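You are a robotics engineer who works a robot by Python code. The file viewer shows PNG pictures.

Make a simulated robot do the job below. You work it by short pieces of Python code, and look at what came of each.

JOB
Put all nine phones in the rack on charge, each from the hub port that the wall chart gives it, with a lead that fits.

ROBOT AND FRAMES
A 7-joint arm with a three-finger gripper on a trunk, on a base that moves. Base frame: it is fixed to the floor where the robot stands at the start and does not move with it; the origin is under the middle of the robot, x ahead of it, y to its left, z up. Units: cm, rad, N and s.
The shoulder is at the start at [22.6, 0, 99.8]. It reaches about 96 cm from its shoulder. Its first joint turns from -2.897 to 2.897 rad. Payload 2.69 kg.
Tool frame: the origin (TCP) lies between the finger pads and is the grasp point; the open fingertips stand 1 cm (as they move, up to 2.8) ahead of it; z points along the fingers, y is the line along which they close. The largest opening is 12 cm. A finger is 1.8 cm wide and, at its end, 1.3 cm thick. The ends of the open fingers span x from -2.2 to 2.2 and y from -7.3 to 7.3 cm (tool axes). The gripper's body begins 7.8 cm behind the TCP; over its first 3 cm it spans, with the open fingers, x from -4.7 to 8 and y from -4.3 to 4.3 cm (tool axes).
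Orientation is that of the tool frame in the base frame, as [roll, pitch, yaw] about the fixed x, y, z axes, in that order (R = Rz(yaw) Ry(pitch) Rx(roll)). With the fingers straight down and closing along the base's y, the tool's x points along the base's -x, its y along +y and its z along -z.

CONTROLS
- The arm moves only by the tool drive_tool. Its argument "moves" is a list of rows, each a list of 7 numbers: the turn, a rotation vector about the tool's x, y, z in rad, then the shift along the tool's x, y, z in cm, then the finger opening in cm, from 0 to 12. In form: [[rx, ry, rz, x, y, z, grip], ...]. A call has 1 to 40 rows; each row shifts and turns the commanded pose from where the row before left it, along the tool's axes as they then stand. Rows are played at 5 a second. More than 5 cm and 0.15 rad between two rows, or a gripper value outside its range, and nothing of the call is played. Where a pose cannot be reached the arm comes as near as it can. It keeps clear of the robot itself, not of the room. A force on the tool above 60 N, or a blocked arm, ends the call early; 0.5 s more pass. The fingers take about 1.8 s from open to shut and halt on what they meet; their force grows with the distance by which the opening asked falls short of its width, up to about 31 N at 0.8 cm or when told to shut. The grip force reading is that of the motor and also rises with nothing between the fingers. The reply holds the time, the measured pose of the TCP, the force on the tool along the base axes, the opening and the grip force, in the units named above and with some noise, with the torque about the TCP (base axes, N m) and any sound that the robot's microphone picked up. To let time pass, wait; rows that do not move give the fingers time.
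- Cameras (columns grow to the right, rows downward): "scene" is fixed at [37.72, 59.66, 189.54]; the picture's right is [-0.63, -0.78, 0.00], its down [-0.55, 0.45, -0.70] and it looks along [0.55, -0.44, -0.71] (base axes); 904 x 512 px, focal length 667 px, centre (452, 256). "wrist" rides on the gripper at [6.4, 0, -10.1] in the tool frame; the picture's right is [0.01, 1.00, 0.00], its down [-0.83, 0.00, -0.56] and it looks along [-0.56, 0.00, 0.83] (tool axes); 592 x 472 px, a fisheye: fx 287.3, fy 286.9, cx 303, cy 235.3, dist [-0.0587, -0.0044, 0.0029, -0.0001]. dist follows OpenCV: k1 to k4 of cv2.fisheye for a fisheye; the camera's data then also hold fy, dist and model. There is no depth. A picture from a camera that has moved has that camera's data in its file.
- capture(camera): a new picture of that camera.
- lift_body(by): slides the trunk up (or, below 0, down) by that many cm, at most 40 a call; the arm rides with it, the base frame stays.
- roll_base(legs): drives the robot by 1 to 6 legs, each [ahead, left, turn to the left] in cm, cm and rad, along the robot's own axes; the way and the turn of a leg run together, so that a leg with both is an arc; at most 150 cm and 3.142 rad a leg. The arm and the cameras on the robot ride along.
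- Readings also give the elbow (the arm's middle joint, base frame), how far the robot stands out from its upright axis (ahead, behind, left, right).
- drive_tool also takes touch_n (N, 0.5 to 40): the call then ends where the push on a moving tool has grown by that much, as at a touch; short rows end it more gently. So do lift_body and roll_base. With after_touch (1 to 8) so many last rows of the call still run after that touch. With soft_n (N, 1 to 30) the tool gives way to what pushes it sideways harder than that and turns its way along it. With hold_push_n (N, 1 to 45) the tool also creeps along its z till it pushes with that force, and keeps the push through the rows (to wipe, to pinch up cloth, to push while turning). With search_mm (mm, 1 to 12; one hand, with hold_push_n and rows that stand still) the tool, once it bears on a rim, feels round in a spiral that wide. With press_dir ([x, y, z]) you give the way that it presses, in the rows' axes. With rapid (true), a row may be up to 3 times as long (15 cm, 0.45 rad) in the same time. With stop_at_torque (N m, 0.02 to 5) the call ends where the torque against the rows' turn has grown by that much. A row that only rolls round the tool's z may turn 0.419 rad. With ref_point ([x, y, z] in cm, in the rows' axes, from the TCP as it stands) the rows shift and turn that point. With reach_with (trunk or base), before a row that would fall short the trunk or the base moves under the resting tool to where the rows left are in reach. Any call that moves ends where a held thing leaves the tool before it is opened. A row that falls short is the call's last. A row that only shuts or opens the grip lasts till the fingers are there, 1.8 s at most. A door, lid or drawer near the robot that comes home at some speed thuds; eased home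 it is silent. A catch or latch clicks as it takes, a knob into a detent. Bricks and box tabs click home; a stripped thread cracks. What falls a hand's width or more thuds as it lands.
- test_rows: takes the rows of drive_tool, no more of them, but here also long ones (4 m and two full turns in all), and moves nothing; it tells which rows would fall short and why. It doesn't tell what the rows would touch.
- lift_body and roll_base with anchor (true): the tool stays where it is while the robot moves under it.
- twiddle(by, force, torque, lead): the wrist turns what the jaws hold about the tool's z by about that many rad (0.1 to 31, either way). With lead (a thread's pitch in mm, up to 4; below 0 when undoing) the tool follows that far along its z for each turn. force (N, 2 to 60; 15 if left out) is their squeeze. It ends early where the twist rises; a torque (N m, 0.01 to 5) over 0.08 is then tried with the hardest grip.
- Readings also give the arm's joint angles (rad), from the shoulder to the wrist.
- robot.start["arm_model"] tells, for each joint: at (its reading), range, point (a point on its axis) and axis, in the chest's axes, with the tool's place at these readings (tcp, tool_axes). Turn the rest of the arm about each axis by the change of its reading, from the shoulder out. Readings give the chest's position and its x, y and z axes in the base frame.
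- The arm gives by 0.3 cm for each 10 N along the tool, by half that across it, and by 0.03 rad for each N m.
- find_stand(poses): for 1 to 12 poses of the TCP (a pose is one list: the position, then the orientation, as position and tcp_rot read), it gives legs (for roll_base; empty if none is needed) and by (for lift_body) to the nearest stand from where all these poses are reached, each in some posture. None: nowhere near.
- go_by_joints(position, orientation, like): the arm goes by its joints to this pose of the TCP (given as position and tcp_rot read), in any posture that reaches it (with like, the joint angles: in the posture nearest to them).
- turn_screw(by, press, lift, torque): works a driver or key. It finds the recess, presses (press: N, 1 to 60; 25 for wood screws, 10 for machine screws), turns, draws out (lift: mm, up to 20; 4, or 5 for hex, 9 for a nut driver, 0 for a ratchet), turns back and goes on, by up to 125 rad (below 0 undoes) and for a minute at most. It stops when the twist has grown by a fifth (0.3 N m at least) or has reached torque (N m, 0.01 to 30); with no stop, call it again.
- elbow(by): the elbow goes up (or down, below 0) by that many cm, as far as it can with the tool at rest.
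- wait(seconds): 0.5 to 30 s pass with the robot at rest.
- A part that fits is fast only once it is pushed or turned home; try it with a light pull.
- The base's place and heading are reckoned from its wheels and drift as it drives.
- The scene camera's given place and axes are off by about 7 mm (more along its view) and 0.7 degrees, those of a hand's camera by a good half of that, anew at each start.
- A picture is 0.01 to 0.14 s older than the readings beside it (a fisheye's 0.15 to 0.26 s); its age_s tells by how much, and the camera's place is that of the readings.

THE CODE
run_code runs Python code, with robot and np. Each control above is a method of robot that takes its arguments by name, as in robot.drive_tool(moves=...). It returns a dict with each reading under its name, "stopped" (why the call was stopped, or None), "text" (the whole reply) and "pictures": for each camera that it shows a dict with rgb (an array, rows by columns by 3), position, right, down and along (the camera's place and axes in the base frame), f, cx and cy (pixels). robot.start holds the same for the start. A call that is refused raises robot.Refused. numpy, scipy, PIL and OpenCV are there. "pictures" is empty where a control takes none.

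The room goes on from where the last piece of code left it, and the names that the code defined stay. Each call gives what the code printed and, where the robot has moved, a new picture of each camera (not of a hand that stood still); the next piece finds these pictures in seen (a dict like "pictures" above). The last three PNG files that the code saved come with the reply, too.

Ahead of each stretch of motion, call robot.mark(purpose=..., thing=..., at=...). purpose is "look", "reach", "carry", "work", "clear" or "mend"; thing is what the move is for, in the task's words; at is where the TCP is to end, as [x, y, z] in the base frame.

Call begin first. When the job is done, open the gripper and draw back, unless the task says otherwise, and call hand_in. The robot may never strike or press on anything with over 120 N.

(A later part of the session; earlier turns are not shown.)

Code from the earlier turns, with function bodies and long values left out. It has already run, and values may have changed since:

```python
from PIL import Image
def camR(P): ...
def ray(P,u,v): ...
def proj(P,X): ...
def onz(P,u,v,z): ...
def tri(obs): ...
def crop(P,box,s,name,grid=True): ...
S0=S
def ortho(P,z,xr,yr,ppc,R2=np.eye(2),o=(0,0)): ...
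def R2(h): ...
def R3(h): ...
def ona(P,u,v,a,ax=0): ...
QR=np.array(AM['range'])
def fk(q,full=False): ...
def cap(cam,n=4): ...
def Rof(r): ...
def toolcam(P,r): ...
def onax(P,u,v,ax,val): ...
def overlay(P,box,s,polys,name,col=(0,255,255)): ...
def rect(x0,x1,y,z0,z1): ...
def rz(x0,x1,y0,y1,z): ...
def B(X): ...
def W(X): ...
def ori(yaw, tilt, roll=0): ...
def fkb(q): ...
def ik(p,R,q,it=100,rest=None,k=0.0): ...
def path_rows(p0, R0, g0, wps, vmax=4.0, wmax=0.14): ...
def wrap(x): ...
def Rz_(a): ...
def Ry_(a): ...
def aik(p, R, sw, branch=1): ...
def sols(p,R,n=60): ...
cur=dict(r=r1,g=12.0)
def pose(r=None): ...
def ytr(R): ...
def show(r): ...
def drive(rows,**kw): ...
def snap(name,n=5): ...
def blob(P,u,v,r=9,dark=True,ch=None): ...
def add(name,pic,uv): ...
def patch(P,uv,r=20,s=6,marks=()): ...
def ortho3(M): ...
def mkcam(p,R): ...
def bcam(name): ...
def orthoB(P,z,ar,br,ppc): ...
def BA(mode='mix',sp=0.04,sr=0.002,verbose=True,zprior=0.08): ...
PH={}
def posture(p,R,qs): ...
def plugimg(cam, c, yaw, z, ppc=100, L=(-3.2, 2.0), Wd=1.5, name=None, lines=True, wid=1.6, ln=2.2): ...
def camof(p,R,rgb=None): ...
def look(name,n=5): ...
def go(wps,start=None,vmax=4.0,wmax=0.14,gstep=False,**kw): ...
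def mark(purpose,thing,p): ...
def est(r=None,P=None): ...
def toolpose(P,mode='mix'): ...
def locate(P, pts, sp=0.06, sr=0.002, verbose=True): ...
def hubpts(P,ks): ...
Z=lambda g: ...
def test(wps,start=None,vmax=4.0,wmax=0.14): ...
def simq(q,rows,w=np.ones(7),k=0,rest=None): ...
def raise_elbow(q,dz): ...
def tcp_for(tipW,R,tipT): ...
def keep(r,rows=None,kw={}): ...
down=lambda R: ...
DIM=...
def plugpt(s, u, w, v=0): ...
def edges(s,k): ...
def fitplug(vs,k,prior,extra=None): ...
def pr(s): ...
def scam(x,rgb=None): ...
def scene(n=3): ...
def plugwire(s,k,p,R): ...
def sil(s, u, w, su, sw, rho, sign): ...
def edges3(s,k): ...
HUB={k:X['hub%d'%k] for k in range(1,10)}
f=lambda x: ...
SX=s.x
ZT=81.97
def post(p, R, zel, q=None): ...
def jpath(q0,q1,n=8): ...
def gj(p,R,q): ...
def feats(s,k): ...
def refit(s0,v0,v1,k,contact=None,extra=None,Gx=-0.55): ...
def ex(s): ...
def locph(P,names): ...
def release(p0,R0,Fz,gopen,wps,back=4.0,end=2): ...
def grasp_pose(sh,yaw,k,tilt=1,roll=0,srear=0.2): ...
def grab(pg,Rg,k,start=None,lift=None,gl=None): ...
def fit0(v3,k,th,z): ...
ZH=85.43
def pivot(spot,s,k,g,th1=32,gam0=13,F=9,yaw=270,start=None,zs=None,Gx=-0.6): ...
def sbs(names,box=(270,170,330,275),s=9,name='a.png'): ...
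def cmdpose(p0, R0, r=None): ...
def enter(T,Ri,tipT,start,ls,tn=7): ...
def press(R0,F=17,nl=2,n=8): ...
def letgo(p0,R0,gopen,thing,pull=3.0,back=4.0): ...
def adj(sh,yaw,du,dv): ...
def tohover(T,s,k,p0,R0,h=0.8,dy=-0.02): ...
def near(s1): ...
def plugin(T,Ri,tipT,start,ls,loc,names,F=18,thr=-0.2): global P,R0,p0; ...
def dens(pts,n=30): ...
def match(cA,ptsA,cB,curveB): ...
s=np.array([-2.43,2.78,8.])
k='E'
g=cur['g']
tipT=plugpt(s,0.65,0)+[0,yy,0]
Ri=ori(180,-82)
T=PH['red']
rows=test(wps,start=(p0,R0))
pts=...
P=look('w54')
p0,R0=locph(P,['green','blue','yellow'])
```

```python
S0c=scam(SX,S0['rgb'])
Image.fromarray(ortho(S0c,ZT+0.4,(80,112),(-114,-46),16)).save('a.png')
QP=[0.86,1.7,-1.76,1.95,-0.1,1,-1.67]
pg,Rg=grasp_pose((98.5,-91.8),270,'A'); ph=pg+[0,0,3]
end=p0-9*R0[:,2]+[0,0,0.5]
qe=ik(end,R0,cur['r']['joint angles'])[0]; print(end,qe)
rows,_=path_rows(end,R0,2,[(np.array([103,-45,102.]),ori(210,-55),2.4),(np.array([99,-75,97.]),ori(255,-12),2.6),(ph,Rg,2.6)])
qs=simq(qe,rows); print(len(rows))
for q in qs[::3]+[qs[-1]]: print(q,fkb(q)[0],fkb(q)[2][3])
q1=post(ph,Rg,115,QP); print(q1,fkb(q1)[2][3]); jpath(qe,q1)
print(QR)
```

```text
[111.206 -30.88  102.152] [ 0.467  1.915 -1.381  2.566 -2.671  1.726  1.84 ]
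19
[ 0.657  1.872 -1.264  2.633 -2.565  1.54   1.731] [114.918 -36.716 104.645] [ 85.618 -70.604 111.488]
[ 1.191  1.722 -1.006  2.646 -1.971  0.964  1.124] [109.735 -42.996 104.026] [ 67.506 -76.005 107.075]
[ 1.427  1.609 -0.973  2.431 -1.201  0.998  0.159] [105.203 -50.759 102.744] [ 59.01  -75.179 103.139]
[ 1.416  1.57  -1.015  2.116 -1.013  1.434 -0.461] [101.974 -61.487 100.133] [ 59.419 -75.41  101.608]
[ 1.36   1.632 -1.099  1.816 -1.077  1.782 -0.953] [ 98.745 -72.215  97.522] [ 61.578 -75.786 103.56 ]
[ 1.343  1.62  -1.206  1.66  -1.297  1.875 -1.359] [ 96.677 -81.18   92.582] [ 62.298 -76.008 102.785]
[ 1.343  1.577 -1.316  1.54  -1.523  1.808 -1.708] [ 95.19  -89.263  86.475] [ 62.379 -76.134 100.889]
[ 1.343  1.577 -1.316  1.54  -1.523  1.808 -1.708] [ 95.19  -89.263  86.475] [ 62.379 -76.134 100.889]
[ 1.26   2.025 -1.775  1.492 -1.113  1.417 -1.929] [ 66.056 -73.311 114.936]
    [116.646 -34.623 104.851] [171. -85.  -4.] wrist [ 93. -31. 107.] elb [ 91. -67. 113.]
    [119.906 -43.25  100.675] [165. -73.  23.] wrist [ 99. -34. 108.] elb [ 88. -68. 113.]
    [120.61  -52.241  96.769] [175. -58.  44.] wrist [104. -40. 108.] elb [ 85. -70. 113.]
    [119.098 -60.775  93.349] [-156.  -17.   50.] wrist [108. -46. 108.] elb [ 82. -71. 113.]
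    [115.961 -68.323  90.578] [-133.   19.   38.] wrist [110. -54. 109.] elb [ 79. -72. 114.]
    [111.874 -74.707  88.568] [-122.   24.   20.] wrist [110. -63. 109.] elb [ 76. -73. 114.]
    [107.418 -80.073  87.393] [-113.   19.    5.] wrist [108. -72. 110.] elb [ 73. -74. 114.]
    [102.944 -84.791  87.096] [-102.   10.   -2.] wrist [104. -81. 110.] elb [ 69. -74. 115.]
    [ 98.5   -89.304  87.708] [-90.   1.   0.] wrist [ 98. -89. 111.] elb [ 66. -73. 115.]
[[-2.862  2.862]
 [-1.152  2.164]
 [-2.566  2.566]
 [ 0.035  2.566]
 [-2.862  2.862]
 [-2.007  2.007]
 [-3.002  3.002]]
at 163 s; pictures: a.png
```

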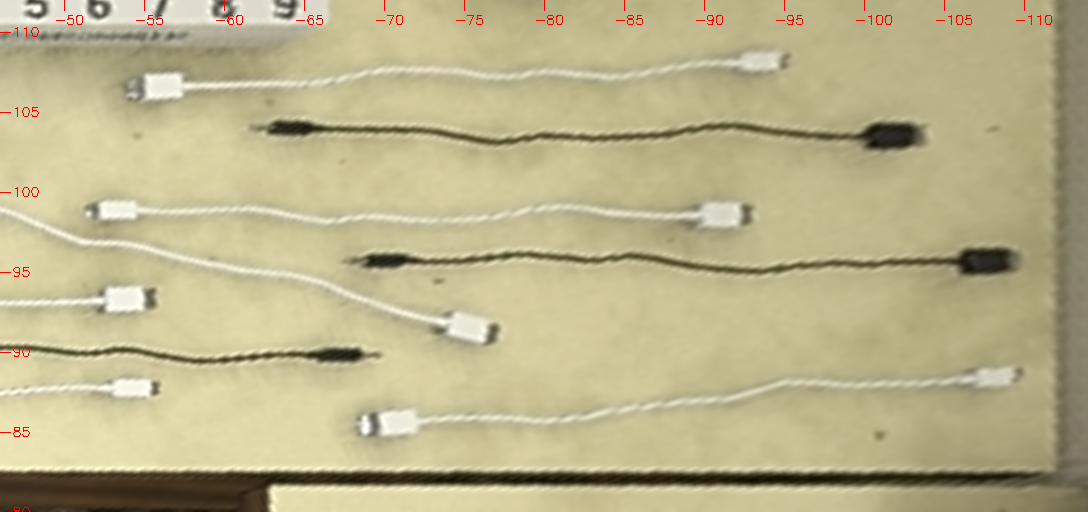

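```python
for uv,z in [((620,112),100),((785,147),100),((778,188),100),((778,188),95),((850,145),105),((830,240),82)]: print(uv,z,onz(S0c,*uv,z))
crop(S0,(560,80,904,330),4,'a.png')
top=p0+[0,0,0.03]
wps=[(top+[-2.6,0,1.0],ori(180,-78),1.8,1.4),(np.array([116,-38,102.8]),ori(186,-68),1.9,3.5),(np.array([111,-49,103.]),ori(205,-50),2.1),(np.array([102,-72,97.]),ori(245,-20),2.5),(ph+[0,2,2],ori(268,-1),2.6),(ph,Rg,2.6,1.5)]
rows=test(wps,start=(top,R0)); qs=simq(cur['r']['joint angles'],rows)
for q in qs[::2]+[qs[-1]]: print(q,fkb(q)[0],fkb(q)[2][3])
```

```text
(620, 112) 100 [  74.257 -108.922  100.   ]
(785, 147) 100 [  36.976 -109.115  100.   ]
(778, 188) 100 [ 37.7   -93.265 100.   ]
(778, 188) 95 [  36.359 -100.361   95.   ]
(850, 145) 105 [  25.505 -107.186  105.   ]
(830, 240) 82 [  20.676 -103.434   82.   ]
23 rows; own ik [ 1.254  1.626 -1.336  1.492 -1.55   1.805 -1.835] [ 65.625 -76.506 102.595] | every row is in reach
[ 0.438  1.897 -1.485  2.521 -2.722  1.525  1.782] [118.849 -30.871 100.923] [ 91.826 -66.184 111.588]
[ 0.593  1.893 -1.334  2.561 -2.519  1.402  1.672] [117.037 -33.241 101.815] [ 87.464 -69.322 111.949]
[ 0.847  1.857 -1.194  2.549 -2.267  1.153  1.433] [116.011 -37.981 102.596] [ 79.605 -73.307 111.175]
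[ 1.139  1.837 -1.101  2.474 -1.783  0.862  0.894] [113.514 -43.482 102.702] [ 69.601 -75.067 110.786]
[ 1.263  1.778 -1.066  2.32  -1.274  0.93   0.268] [111.017 -48.983 102.807] [ 65.175 -75.405 108.853]
[ 1.293  1.681 -1.072  2.159 -1.084  1.194 -0.198] [108.446 -55.557 101.099] [ 63.972 -75.968 105.427]
[ 1.292  1.659 -1.098  1.981 -1.014  1.453 -0.554] [105.876 -62.13   99.391] [ 64.007 -76.104 104.536]
[ 1.273  1.673 -1.144  1.805 -1.03   1.68  -0.873] [103.306 -68.704  97.682] [ 64.772 -76.155 104.904]
[ 1.257  1.681 -1.201  1.675 -1.139  1.817 -1.178] [101.32  -75.052  95.372] [ 65.42  -76.213 105.013]
[ 1.256  1.674 -1.263  1.592 -1.302  1.849 -1.473] [ 99.919 -81.176  92.459] [ 65.506 -76.287 104.549]
[ 1.261  1.667 -1.33   1.518 -1.468  1.821 -1.762] [ 98.518 -87.299  89.546] [ 65.397 -76.338 104.054]
[ 1.258  1.647 -1.363  1.493 -1.527  1.781 -1.836] [ 98.516 -89.3    87.547] [ 65.493 -76.435 103.252]
[ 1.258  1.647 -1.363  1.493 -1.527  1.781 -1.836] [ 98.516 -89.3    87.547] [ 65.493 -76.435 103.252]
at 163 s; pictures: scene, wrist, a.png
```

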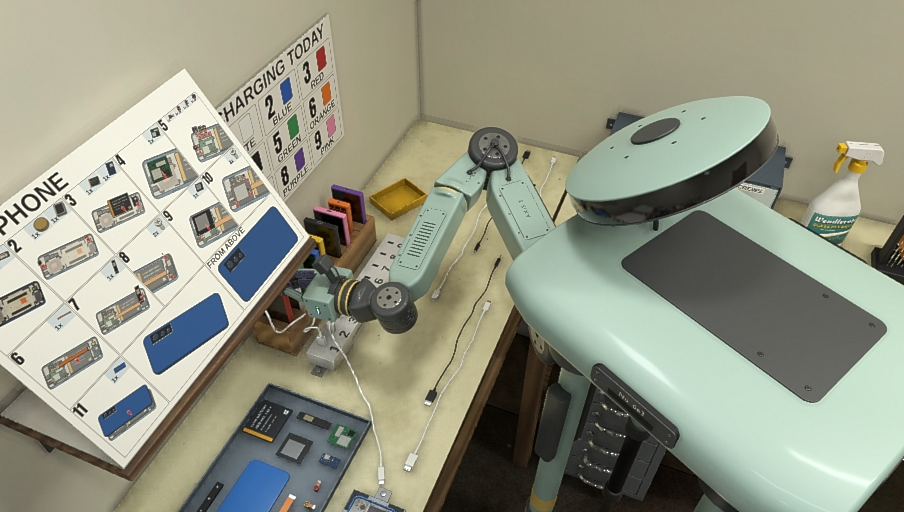

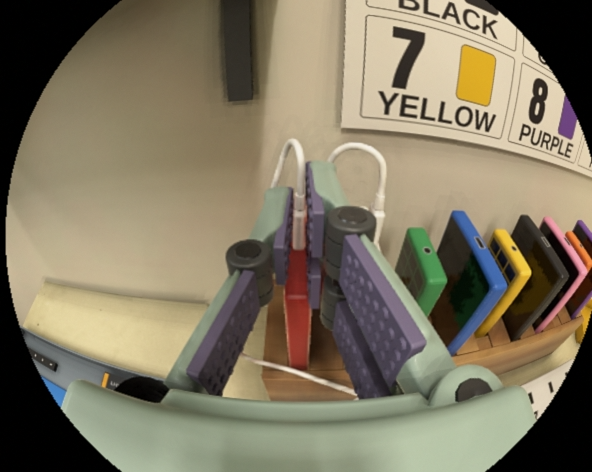

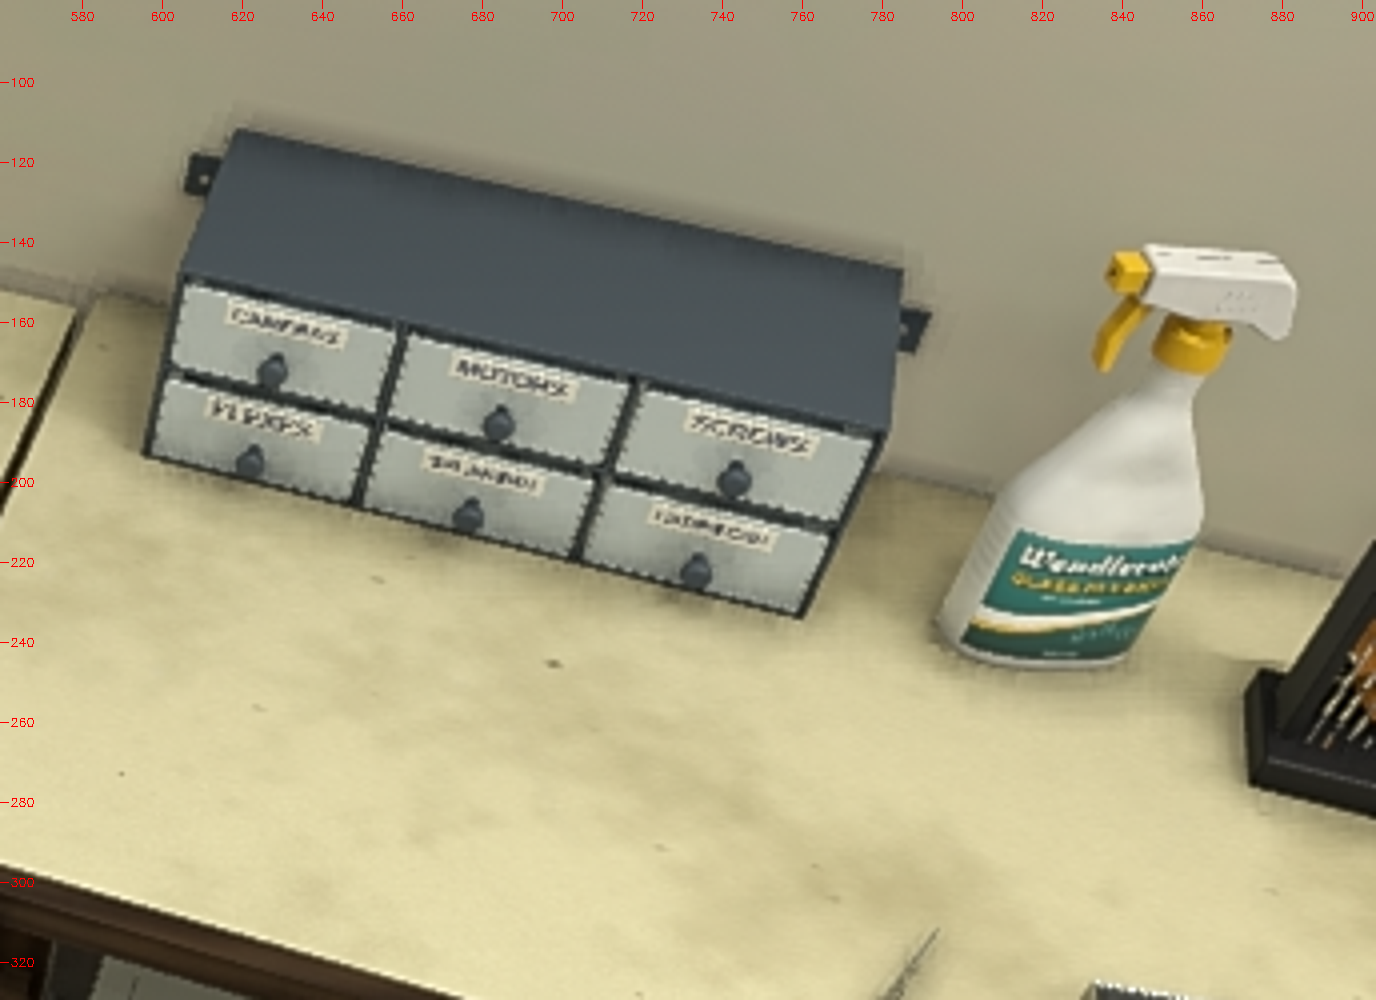

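```python
g=cur['g']; pc,_=cmdpose(p0,R0)
r1,_=path_rows(pc,R0,g,[(top,R0,g,0.3)])
mark('clear','red phone lead',wps[0][0])
r2,_=path_rows(top,R0,1.8,wps[:1])
drive(r1+[Z(g),Z(1.8)]+r2)
mark('reach','white lead for port 4',ph)
r3,_=path_rows(wps[0][0],wps[0][1],1.8,wps[1:])
drive(r3+[Z(2.6)]*2)
P=look('w55'); plugimg(P['cam'],(98.5,-91.8),270,ZT+0.75,name='a.png'); print(P['pose'][0])
```

```text
t 164.6 p [117.604 -31.138 101.51 ] ytr [-179.963  -76.605   -0.034] F [ 0.178 -0.905 -0.7  ] T [0.   0.   0.04] open 1.8 0.1 
  q [0.464, 1.899, -1.395, 2.539, -2.583, 1.525, 1.738] elbow [ 91.246 -66.86  111.78 ] stop None
  >> joints allow a turn about the tool's z of: [1.745, -4.887]
t 169.4 p [ 98.207 -89.262  87.86 ] ytr [-90.243   1.319  -1.409] F [-0.791 -0.586  0.8  ] T [-0.032 -0.016 -0.01 ] open 2.46 0.0 
  q [1.272, 1.773, -1.492, 1.492, -1.401, 1.679, -1.841] elbow [ 65.1   -75.931 107.62 ] stop None
  >> mean force: [0.05, -0.33, -0.1]
  >> joints allow a turn about the tool's z of: [4.887, -1.047]
[ 98.22  -89.281  87.882]
at 169 s; pictures: scene, wrist, a.png
```

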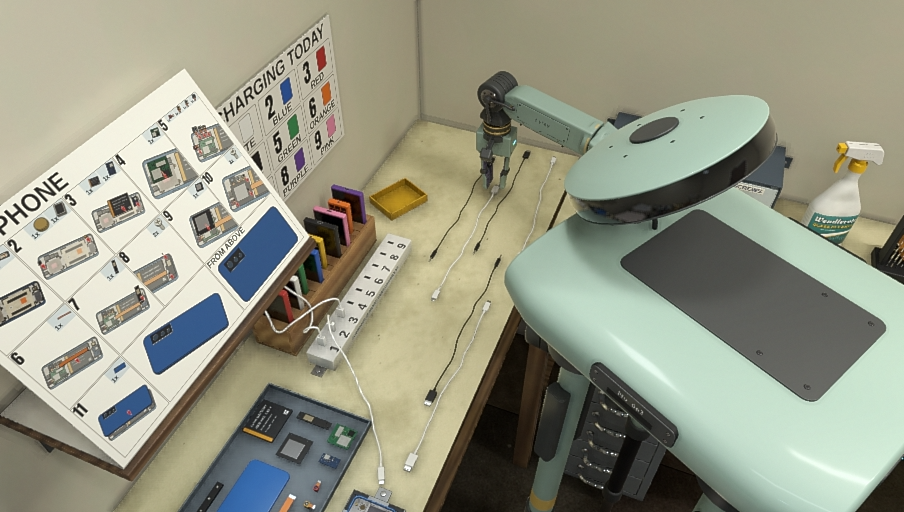

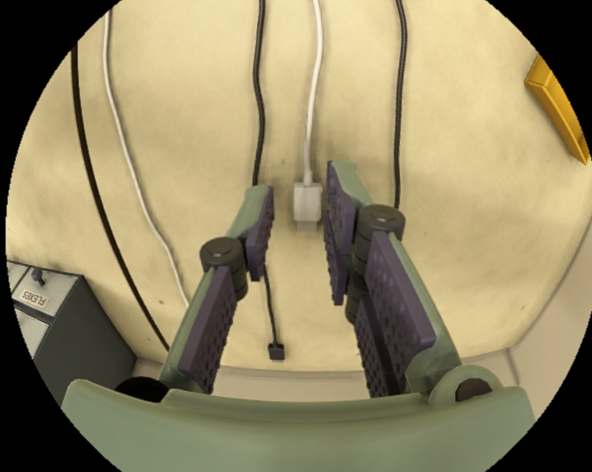

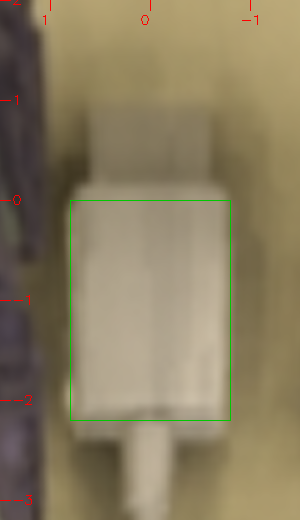

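```python
k='A'; sh=adj((98.5,-91.8),270,0.15,0.0)
pg,Rg=grasp_pose(sh,270,k,tilt=1,srear=0.15)
mark('reach','white lead for port 4',pg)
grab(pg,Rg,k,start=P['pose']); g=cur['g']
P=look('w56'); sbs(['w56'])
p0,R0=P['pose']; print(p0)
Rq=ori(270,-77); s=np.array([-2.4,2.35,1.]); tipT=plugpt(s,0.9,0)
spot=(111.3,HUB[4][1]); pq=tcp_for(np.array([*spot,ZH+3]),Rq,tipT)
qq=post(pq,Rq,107,QP); print(pq,qq)
wps=[(pg+[0,0.5,3],Rg,g,1.5),(pg+[1,8,14],ori(270,-12),g)]
rows=test(wps,start=(p0,R0)); qe=simq(cur['r']['joint angles'],rows)[-1]; jpath(qe,qq)
wps2=wps+[(np.array([106,-60,103.]),ori(270,-50),g),(pq+[-1,0,4],ori(270,-72),g),(pq,Rq,g)]
rows2=test(wps2,start=(p0,R0))
for q in simq(cur['r']['joint angles'],rows2)[::2]: print(q,fkb(q)[0],fkb(q)[2][3])
```

```text
t 171.5 p [ 98.652 -89.594  84.96 ] ytr [-89.923   0.745   0.091] F [-0.261  0.148 -1.1  ] T [-0.023 -0.021  0.   ] open 1.6 12.3 
  q [1.276, 1.726, -1.518, 1.503, -1.431, 1.627, -1.848] elbow [ 65.037 -75.941 105.62 ] stop None
  >> mean force: [-0.29, -0.34, -0.25]
  >> joints allow a turn about the tool's z of: [4.887, -1.047]
[ 98.679 -89.54   84.906]
[111.3   -43.746  92.177] [ 0.921  1.8   -1.814  1.825  0.035  1.184 -1.793]
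6 rows; own ik [ 1.226  1.866 -1.327  1.422 -1.09   1.889 -1.748] [ 66.896 -74.908 111.059] | every row is in reach
    [ 99.492 -81.422  98.584] [-90. -12.   0.] wrist [ 99. -86. 122.] elb [ 67. -75. 111.]
    [102.616 -76.483  96.475] [-85. -19.   3.] wrist [102. -84. 119.] elb [ 68. -75. 111.]
    [105.065 -71.259  94.793] [-82. -27.   5.] wrist [105. -82. 116.] elb [ 70. -75. 110.]
    [106.907 -65.964  93.57 ] [-81. -36.   7.] wrist [107. -80. 113.] elb [ 71. -75. 110.]
    [108.252 -60.787  92.791] [-81. -44.   9.] wrist [108. -77. 109.] elb [ 72. -75. 109.]
    [109.234 -55.888  92.39 ] [-82. -53.   9.] wrist [110. -75. 106.] elb [ 74. -75. 109.]
    [109.994 -51.38   92.257] [-84. -62.   7.] wrist [111. -72. 103.] elb [ 75. -75. 108.]
    [110.653 -47.326  92.243] [-87. -70.   5.] wrist [111. -69. 100.] elb [ 76. -75. 108.]
    [111.3   -43.746  92.177] [-90. -77.   0.] wrist [111. -67.  97.] elb [ 77. -75. 107.]
19 rows; own ik [ 0.947  1.326 -1.438  1.825 -0.502  1.296 -1.305] [ 76.604 -75.031  91.518] | every row is in reach
[ 1.279  1.745 -1.501  1.507 -1.415  1.644 -1.843] [ 98.6   -89.193  86.184] [ 64.915 -75.952 106.251]
[ 1.272  1.789 -1.442  1.496 -1.322  1.722 -1.822] [ 98.755 -87.049  90.334] [ 65.224 -75.616 108.024]
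[ 1.245  1.839 -1.363  1.455 -1.167  1.834 -1.777] [ 99.246 -83.298  95.834] [ 66.206 -75.18  110.025]
[ 1.203  1.848 -1.305  1.44  -0.987  1.907 -1.667] [100.573 -77.838  99.3  ] [ 67.647 -75.127 110.503]
[ 1.153  1.804 -1.271  1.481 -0.784  1.894 -1.501] [102.735 -70.668 100.732] [ 69.286 -75.559 109.118]
[ 1.104  1.747 -1.248  1.547 -0.603  1.808 -1.351] [104.897 -63.499 102.164] [ 70.966 -75.972 107.186]
[ 1.063  1.661 -1.258  1.659 -0.504  1.652 -1.258] [106.838 -56.663 101.516] [ 72.407 -76.378 104.103]
[ 1.02   1.551 -1.308  1.78  -0.483  1.471 -1.224] [108.558 -50.161  98.788] [ 74.024 -76.454  99.992]
[ 0.955  1.431 -1.373  1.868 -0.486  1.294 -1.225] [110.278 -43.659  96.06 ] [ 76.345 -75.796  95.449]
[ 0.947  1.324 -1.44   1.827 -0.505  1.294 -1.306] [111.283 -43.66   92.061] [ 76.603 -75.01   91.433]
at 172 s; pictures: scene, wrist, a.png
```

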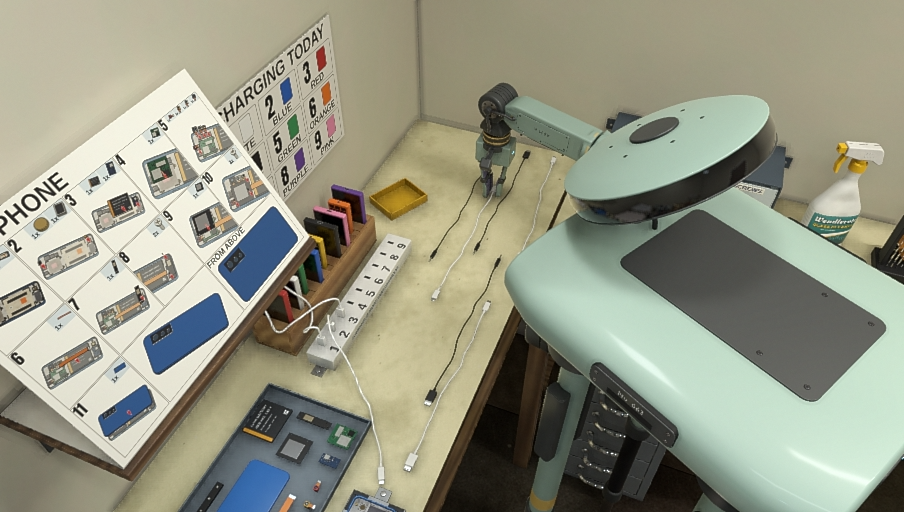

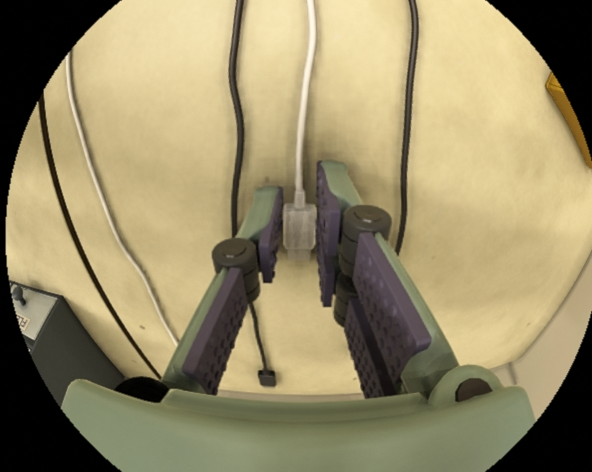

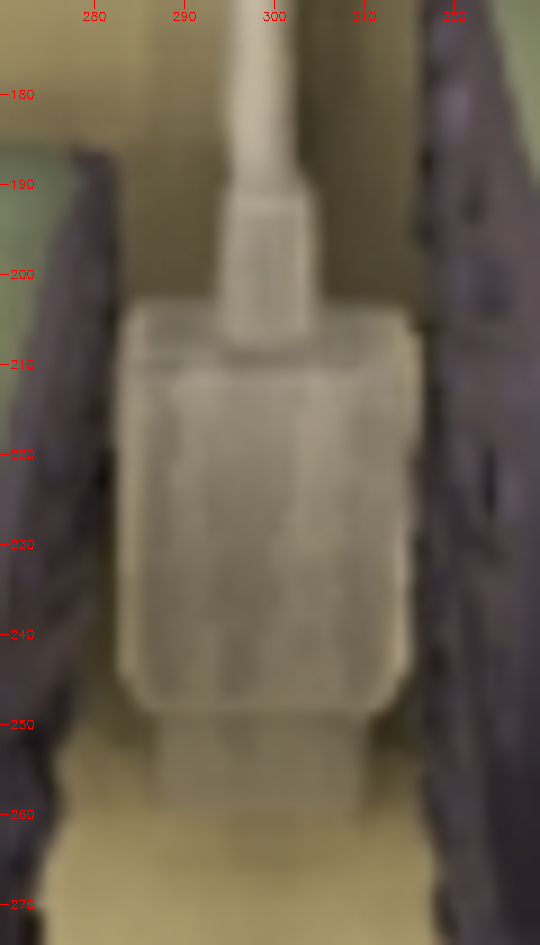

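```python
v0=[192,202.8,211,248.6,259.7]; s0=fit0([v0[1],v0[3],v0[4]],k,0.8,2.55)
tipT=plugpt(s0,0.9,0); pq=tcp_for(np.array([*spot,ZH+3]),Rq,tipT); qq=post(pq,Rq,107,QP)
mark('carry','white lead to hub port 4',pq)
rows,_=path_rows(p0,R0,g,wps+[(np.array([103,-64,104.]),ori(270,-42),g)])
drive(rows)
gj(pq,Rq,qq)
P=look('w57'); sbs(['w56','w57']); print(P['pose'][0])
```

```text
plug0 [-2.406  2.544  0.761] [ 0.661 -0.864  0.113 -0.122 -0.055]
t 174.3 p [102.849 -63.98  104.05 ] ytr [-89.698 -41.941   0.068] F [ 0.609 -0.345 -0.1  ] T [-0.004  0.014  0.03 ] open 1.6 12.0 
  q [1.155, 1.798, -1.225, 1.567, -0.569, 1.833, -1.356] elbow [ 68.962 -75.542 108.88 ] stop None
  >> joints allow a turn about the tool's z of: [1.222, -1.745]
t 175.9 p [111.312 -43.985  92.33 ] ytr [-90.12  -76.719  -0.008] F [-0.655 -0.549  0.   ] T [-0.022  0.001  0.03 ] open 1.6 12.2 
  q [0.941, 1.733, -1.754, 1.827, -0.051, 1.183, -1.712] elbow [ 76.95  -75.293 104.81 ] stop None
[111.269 -43.908  92.297]
at 177 s; pictures: scene, wrist, a.png
```

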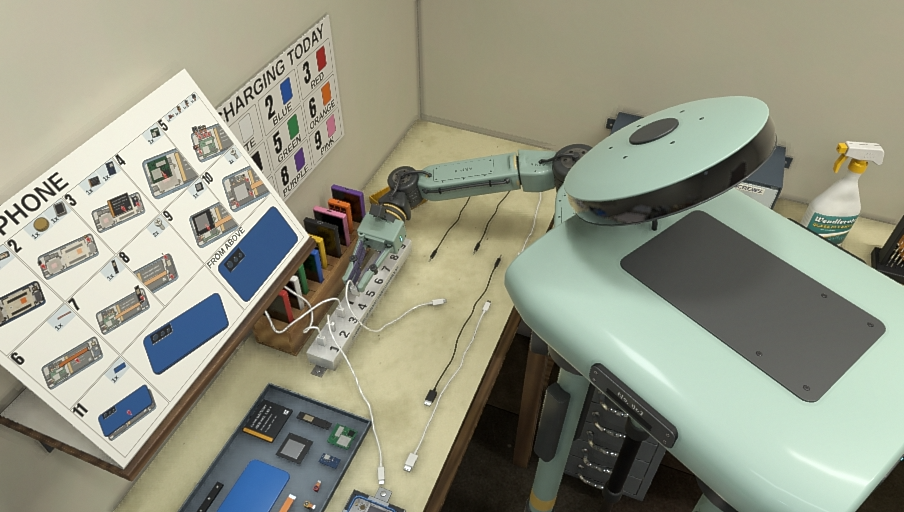

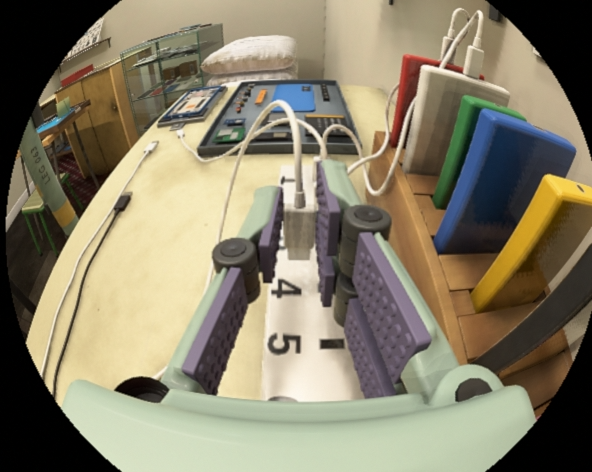

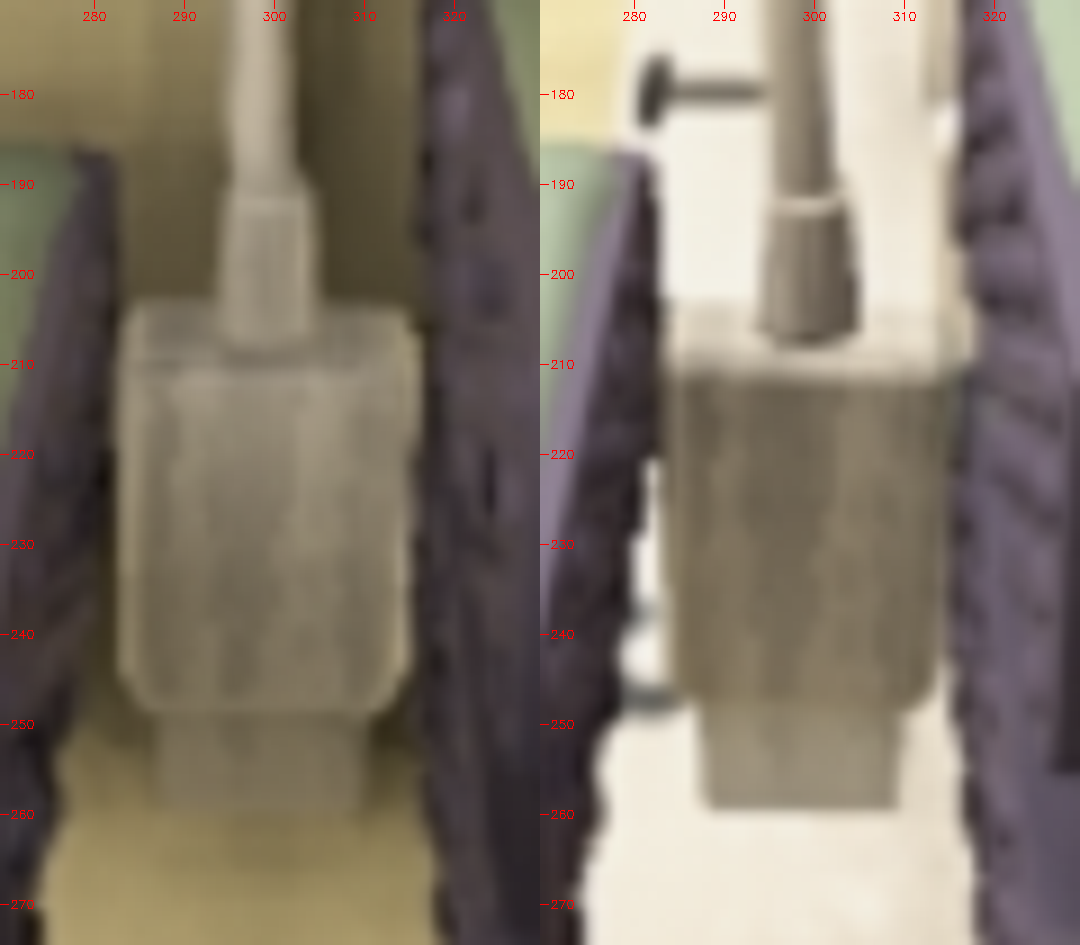

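```python
p0,R0=locate(P,hubpts(P,(5,)))
mark('work','white lead for port 4: stand the plug up in the grip',tcp_for(np.array([*spot,ZH]),ori(270,-69),tipT))
r=pivot(spot,s0,k,g,th1=21,F=9,zs=ZH,Gx=-0.58,start=(p0,R0))
P=look('w58'); p0,R0=locate(P,hubpts(P,(5,))); sbs(['w57','w58'])
```

```text
locate d [-0.087  0.021 -0.   ] [ 0.009  0.031 -0.007] px [-0.071 -0.019] 
  pose [111.181 -43.89   92.29 ] [-90.176 -76.799  -0.091]
t 178.0 p [111.28  -43.818  89.61 ] ytr [-90.129 -76.834  -0.086] F [ 0.795 -0.22   0.5  ] T [-0.04   0.011  0.   ] open 1.6 11.3 
  q [0.93, 1.691, -1.798, 1.817, -0.084, 1.175, -1.745] elbow [ 77.541 -75.65  103.34 ] stop None
  >> joints allow a turn about the tool's z of: [5.236, -2.094]
t 181.0 p [111.371 -44.489  89.3  ] ytr [-89.723 -70.015   0.031] F [-1.101  2.116  8.6  ] T [0.231 0.042 0.07 ] open 1.6 11.5 
  q [0.923, 1.763, -1.791, 1.826, -0.138, 1.161, -1.709] elbow [ 77.529 -75.265 106.2  ] stop None
  >> mean force: [-1.76, 1.4, 10.14]
  >> joints allow a turn about the tool's z of: [5.061, -2.094]
locate d [ 0.293 -0.245 -0.036] [-0.023 -0.024 -0.   ] px [0.098 0.101] 
  pose [111.603 -44.609  89.251] [-89.761 -69.982   0.042]
at 181 s; pictures: scene, wrist, a.png
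```

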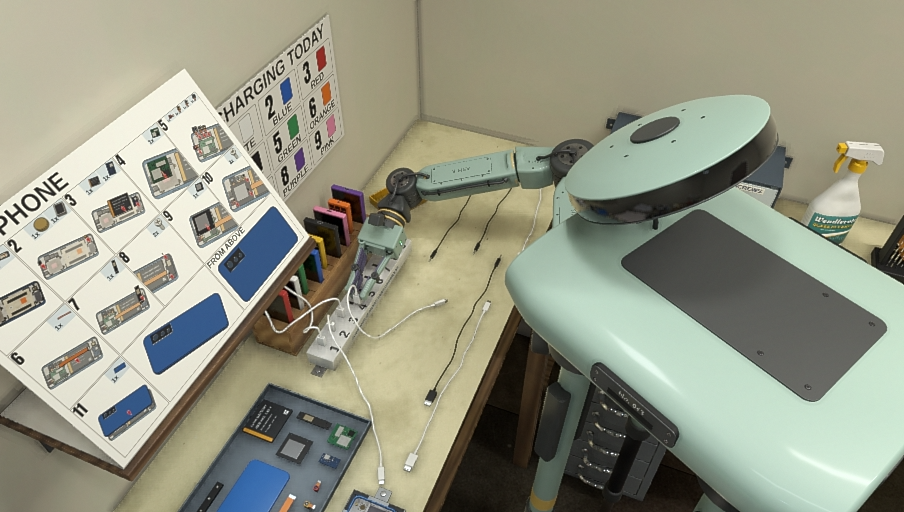

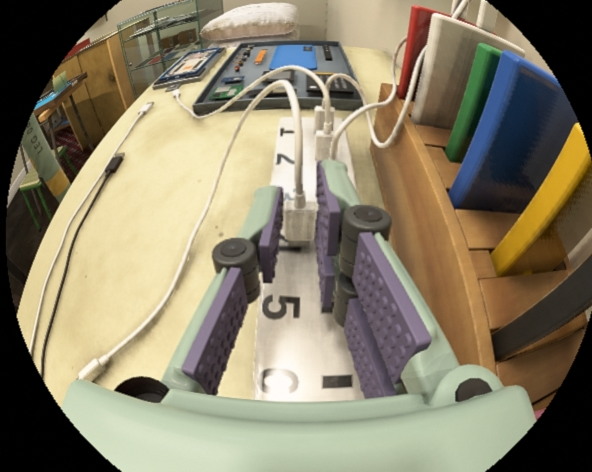

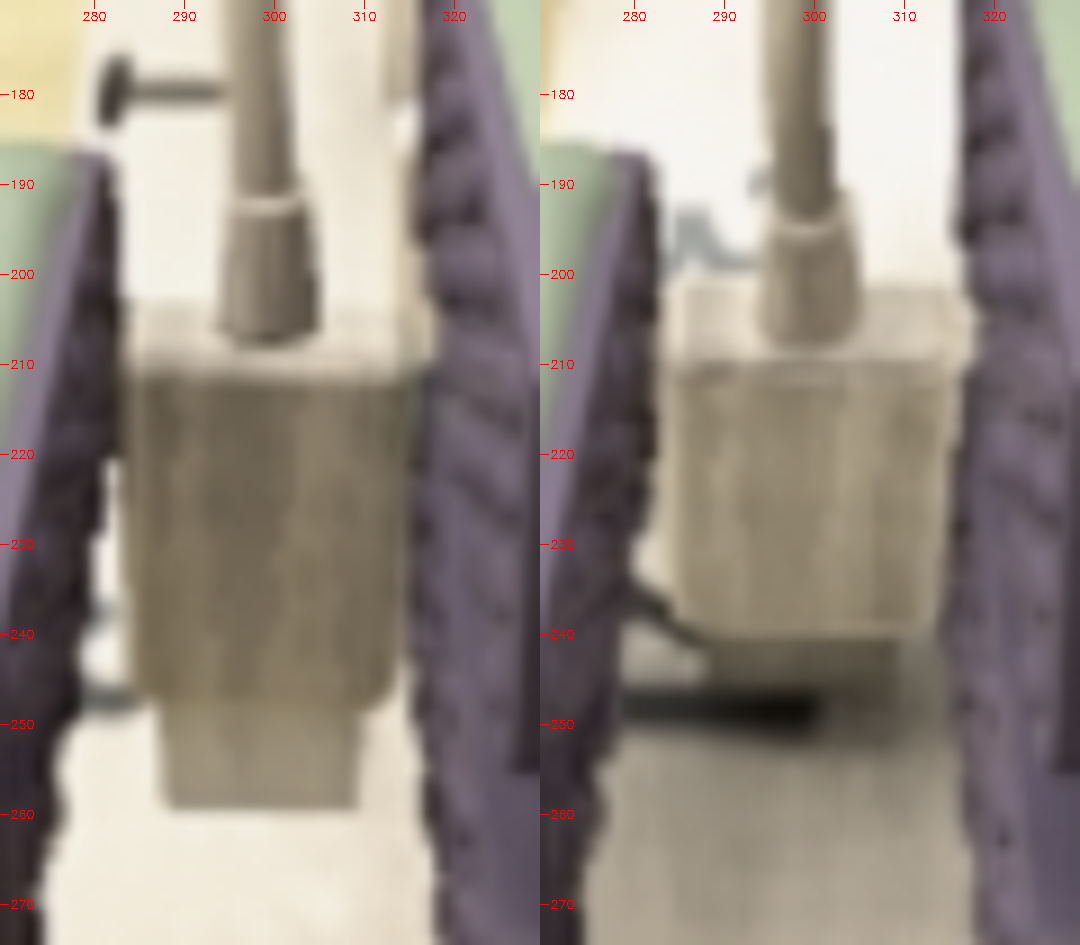

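```python
p0,R0=est(P['r'],P); P['pose']=(p0,R0); P['cam']=camof(p0,R0,P['rgb'])
p0,R0=locate(P,hubpts(P,(6,)))
v0=[192.2,202.8,211.5,248.6,259.5]
s1=refit(s0,v0,[195,201.3,212,240.3,np.nan],k,contact=(p0,R0,ZH))
T=HUB[4]
mark('carry','white lead to hub port 4',tcp_for(T,ori(270,-70),plugpt(s1,0.9,0)))
tipT,Ri=tohover(T,s1,k,p0,R0)
P=look('w59'); p0,R0=P['pose']; print(p0+R0@tipT-T, proj(P['cam'],T)); sbs(['w58','w59'],(270,180,330,285))
```

```text
locate d [-0.062  0.038 -0.003] [ 0.01   0.014 -0.015] px [-0.045 -0.03 ] 
  pose [111.249 -44.327  89.285] [-89.776 -70.015   0.004]
plug [-2.167  3.077 18.516] res [ 1.257 -2.911  0.8    0.931  0.713 -0.156 -1.433] slip [ 0.143  0.    -0.031] corner above shoulder 0.1 off axis 0.39
t 182.5 p [113.207 -44.575  90.27 ] ytr [-90.318 -70.705   0.238] F [-1.598 -0.59  -0.7  ] T [ 0.004 -0.014  0.01 ] open 1.6 11.6 
  q [0.888, 1.751, -1.772, 1.77, -0.134, 1.176, -1.691] elbow [ 78.827 -75.022 105.57 ] stop None
  >> mean force: [0.19, 0.53, -0.28]
  >> joints allow a turn about the tool's z of: [5.061, -2.094]
[ 0.09  -0.158  0.83 ] [297.468 250.435]
at 183 s; pictures: scene, wrist, a.png
```

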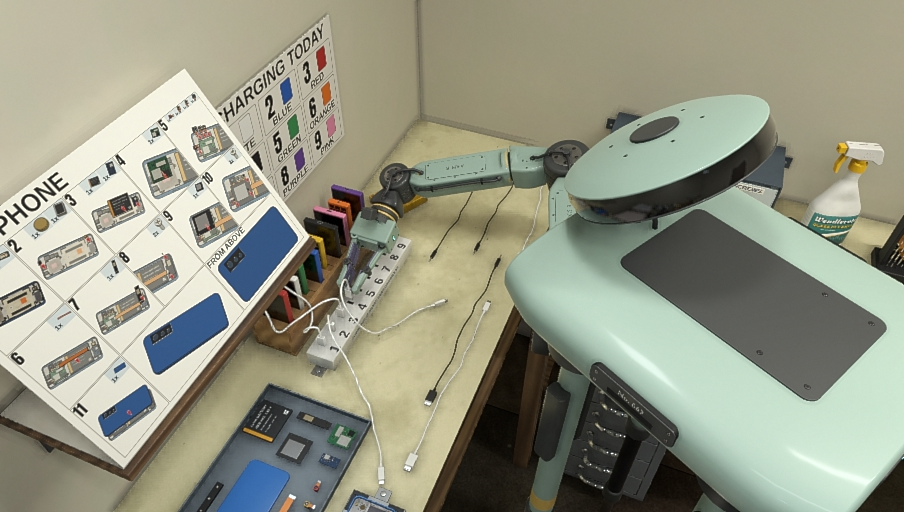

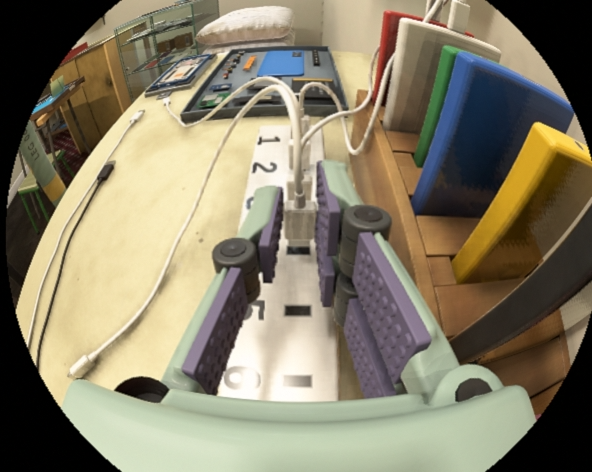

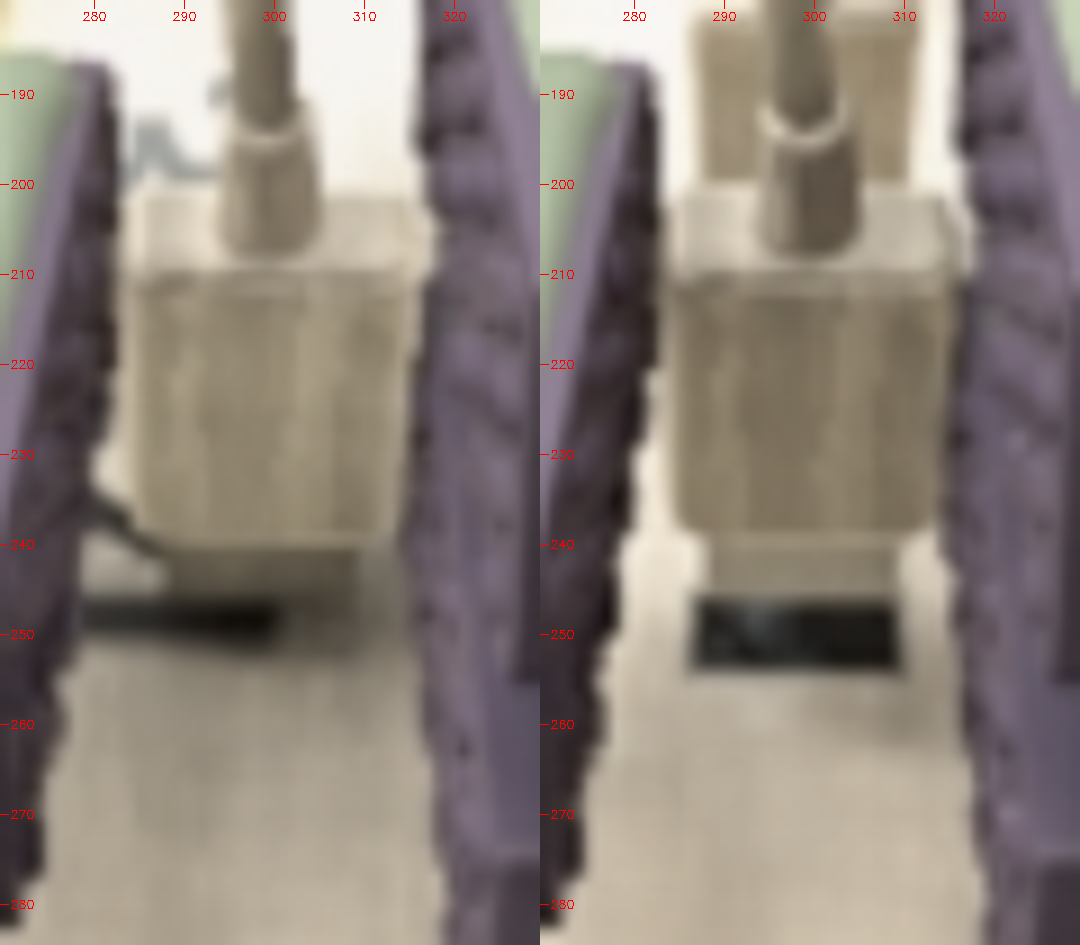

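```python
s2=refit(s0,v0,[195.2,200.3,212.3,240.0,245.7],k,extra=near(s1))
p0,R0=locate(P,[(T,np.array([297.8,250.1]),0.25)]+hubpts(P,(5,)))
tipT=plugpt(s2,DIM[k]['ls']+0.02,0)+[0,-0.02,0]; Ri=ori(270,-(90-s2[2])); print(p0+R0@tipT-T)
mark('work','white lead into hub port 4',tcp_for(T-[0,0,0.88],Ri,tipT))
ok=plugin(T,Ri,tipT,(p0,R0),0.88,lambda P:locate(P,hubpts(P,(5,))),['w60','w61']); print(ok)
```

```text
plug [-2.143  3.137 19.958] res [ 1.341 -1.179  0.201 -1.067  1.168  0.757 -0.077  0.169  0.326] slip [ 0.151  0.    -0.015] corner above shoulder 0.11 off axis 0.46
locate d [-0.015 -0.015 -0.01 ] [-0.006  0.004  0.014] px [-0.066  0.021  0.045 -0.003] 
  pose [113.154 -44.527  90.213] [-90.228 -70.627   0.244]
[ 0.075 -0.086  0.822]
t 185.8 p [113.205 -44.436  89.09 ] ytr [-89.773 -69.958   0.071] F [-0.965 -0.488 -2.2  ] T [-0.081 -0.     0.04 ] open 1.6 11.6 
  q [0.876, 1.742, -1.796, 1.766, -0.148, 1.171, -1.707] elbow [ 79.483 -75.06  105.29 ] stop stopped in row 14: the force on the tool changed by as much as was asked; the commanded pose now lies on the row's line, as far along as the tool got
  >> joints allow a turn about the tool's z of: [5.061, -1.92]
  >> stopped in row 14: the force on the tool changed by as much as was asked; the commanded pose now lies on the row's line, as far along as the tool got
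locate d [-0.033 -0.016 -0.006] [-0.003  0.007 -0.003] px [-0.027  0.015] 
  pose [113.157 -44.339  89.057] [-89.773 -69.998   0.045]
tip [ 0.047  0.059 -0.358]
t 188.5 p [113.107 -44.426  88.38 ] ytr [-89.976 -71.048   0.234] F [ 1.112 -1.893 16.   ] T [ 0.258 -0.112 -0.03 ] open 1.6 30.5 
  q [0.876, 1.717, -1.803, 1.761, -0.155, 1.169, -1.716] elbow [ 78.841 -75.26  104.65 ] stop None
  >> mean force: [1.59, -1.96, 14.1]
  >> joints allow a turn about the tool's z of: [5.236, -1.92]
  >> heard: snap
locate d [-0.005 -0.011 -0.005] [-0.002  0.001 -0.   ] px [-0.004  0.01 ] 
  pose [113.121 -44.333  88.396] [-89.962 -70.957   0.213]
tip [ 0.029  0.132 -0.982]
True
at 189 s; pictures: scene, wrist, a.png
```

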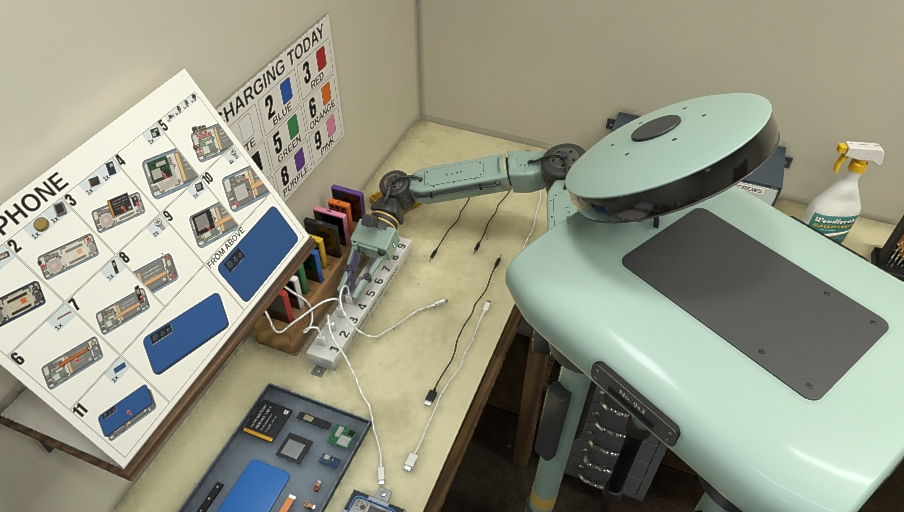

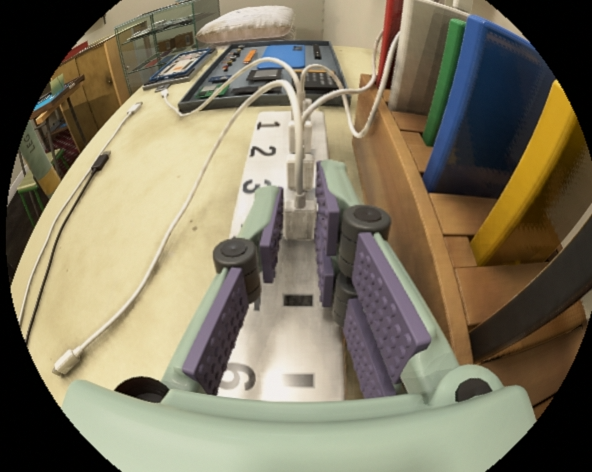

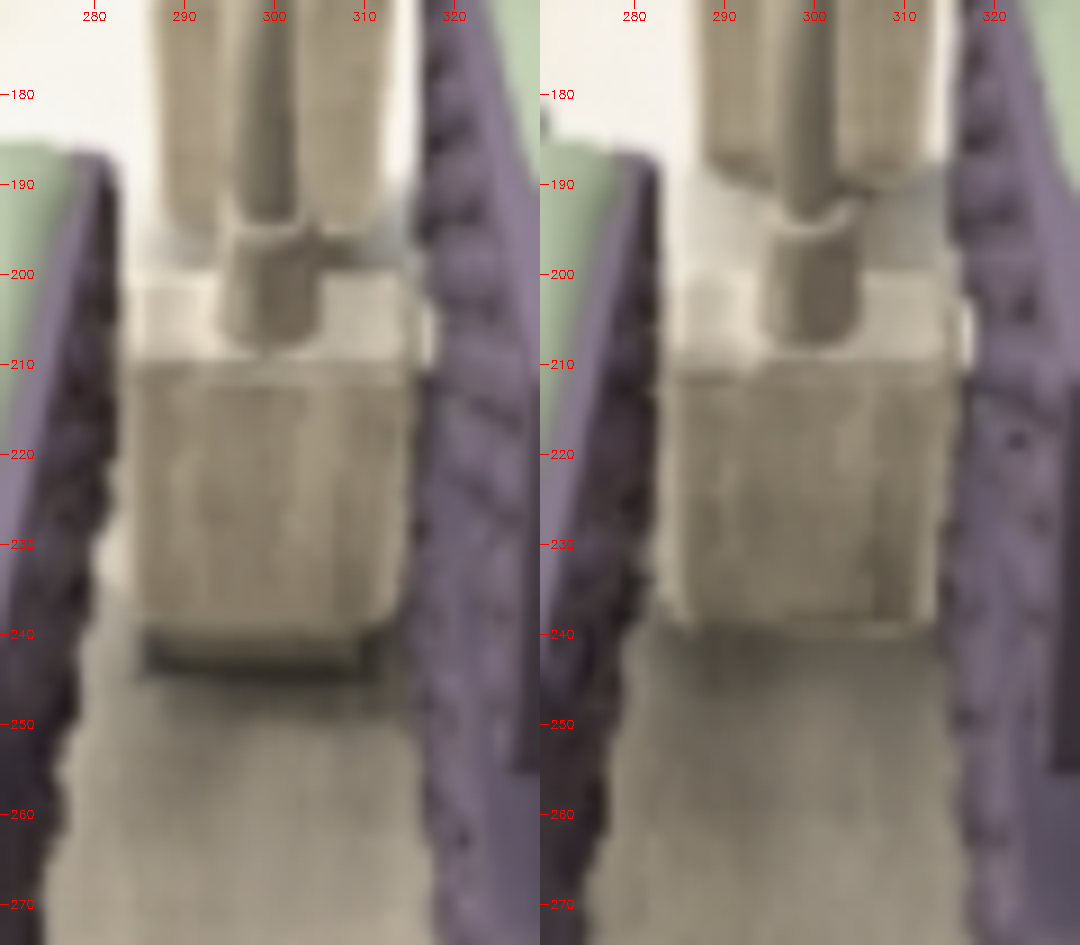

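```python
sh=(103.4,-102.7); pg,Rg=grasp_pose(sh,270,'A'); ph=pg+[0,0,3]
mark('work','white lead in port 4: light pull',p0)
end,Re=letgo(p0,R0,2.6,'white lead in port 4',pull=6)
wps=[(np.array([109,-62,96.]),ori(270,-50),2.6),(np.array([104,-88,95.]),ori(270,-12),2.6),(ph+[0,1.5,1.5],Rg,2.6),(ph,Rg,2.6,1.2)]
rows=test(wps,start=(end,Re)); t=robot.test_rows(moves=rows)['text']
if 'every row' in t:
    mark('reach','black lead for port 5',ph)
    drive(rows+[Z(2.6)]*2)
    P=look('w62'); plugimg(P['cam'],sh,270,ZT+0.75,name='a.png'); print(P['pose'][0])
```

```text
t 189.6 p [113.114 -44.373  88.43 ] ytr [-90.009 -70.015   0.031] F [ 1.109 -1.087 -4.1  ] T [-0.149 -0.019  0.   ] open 1.6 31.0 
  q [0.88, 1.728, -1.798, 1.77, -0.164, 1.162, -1.702] elbow [ 79.037 -75.279 105.19 ] stop None
  >> mean force: [1.28, -0.88, -3.61]
  >> joints allow a turn about the tool's z of: [5.236, -1.92]
pull -4.1
t 191.9 p [113.21  -48.103  90.39 ] ytr [-90.056 -69.901   0.09 ] F [-0.458 -0.2    0.5  ] T [-0.014 -0.004  0.   ] open 2.62 0.0 
  q [0.906, 1.738, -1.768, 1.695, -0.159, 1.269, -1.696] elbow [ 78.01  -75.491 105.31 ] stop None
  >> joints allow a turn about the tool's z of: [5.061, -1.92]
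17 rows; own ik [ 0.889  1.922 -2.019  0.774 -1.023  1.521 -2.286] [ 78.149 -73.886 110.735] | every row is in reach
t 195.9 p [ 103.576 -100.284   88.44 ] ytr [-90.049   1.834  -0.32 ] F [ 0.632  0.102 -1.1  ] T [ 0.009 -0.005  0.04 ] open 2.62 0.0 
  q [0.904, 1.888, -1.902, 0.78, -1.145, 1.56, -2.255] elbow [ 77.743 -74.317 110.23 ] stop None
  >> mean force: [0.35, -0.13, -0.57]
  >> joints allow a turn about the tool's z of: [5.411, -0.698]
[ 103.57  -100.252   88.471]
at 196 s; pictures: scene, wrist, a.png
```

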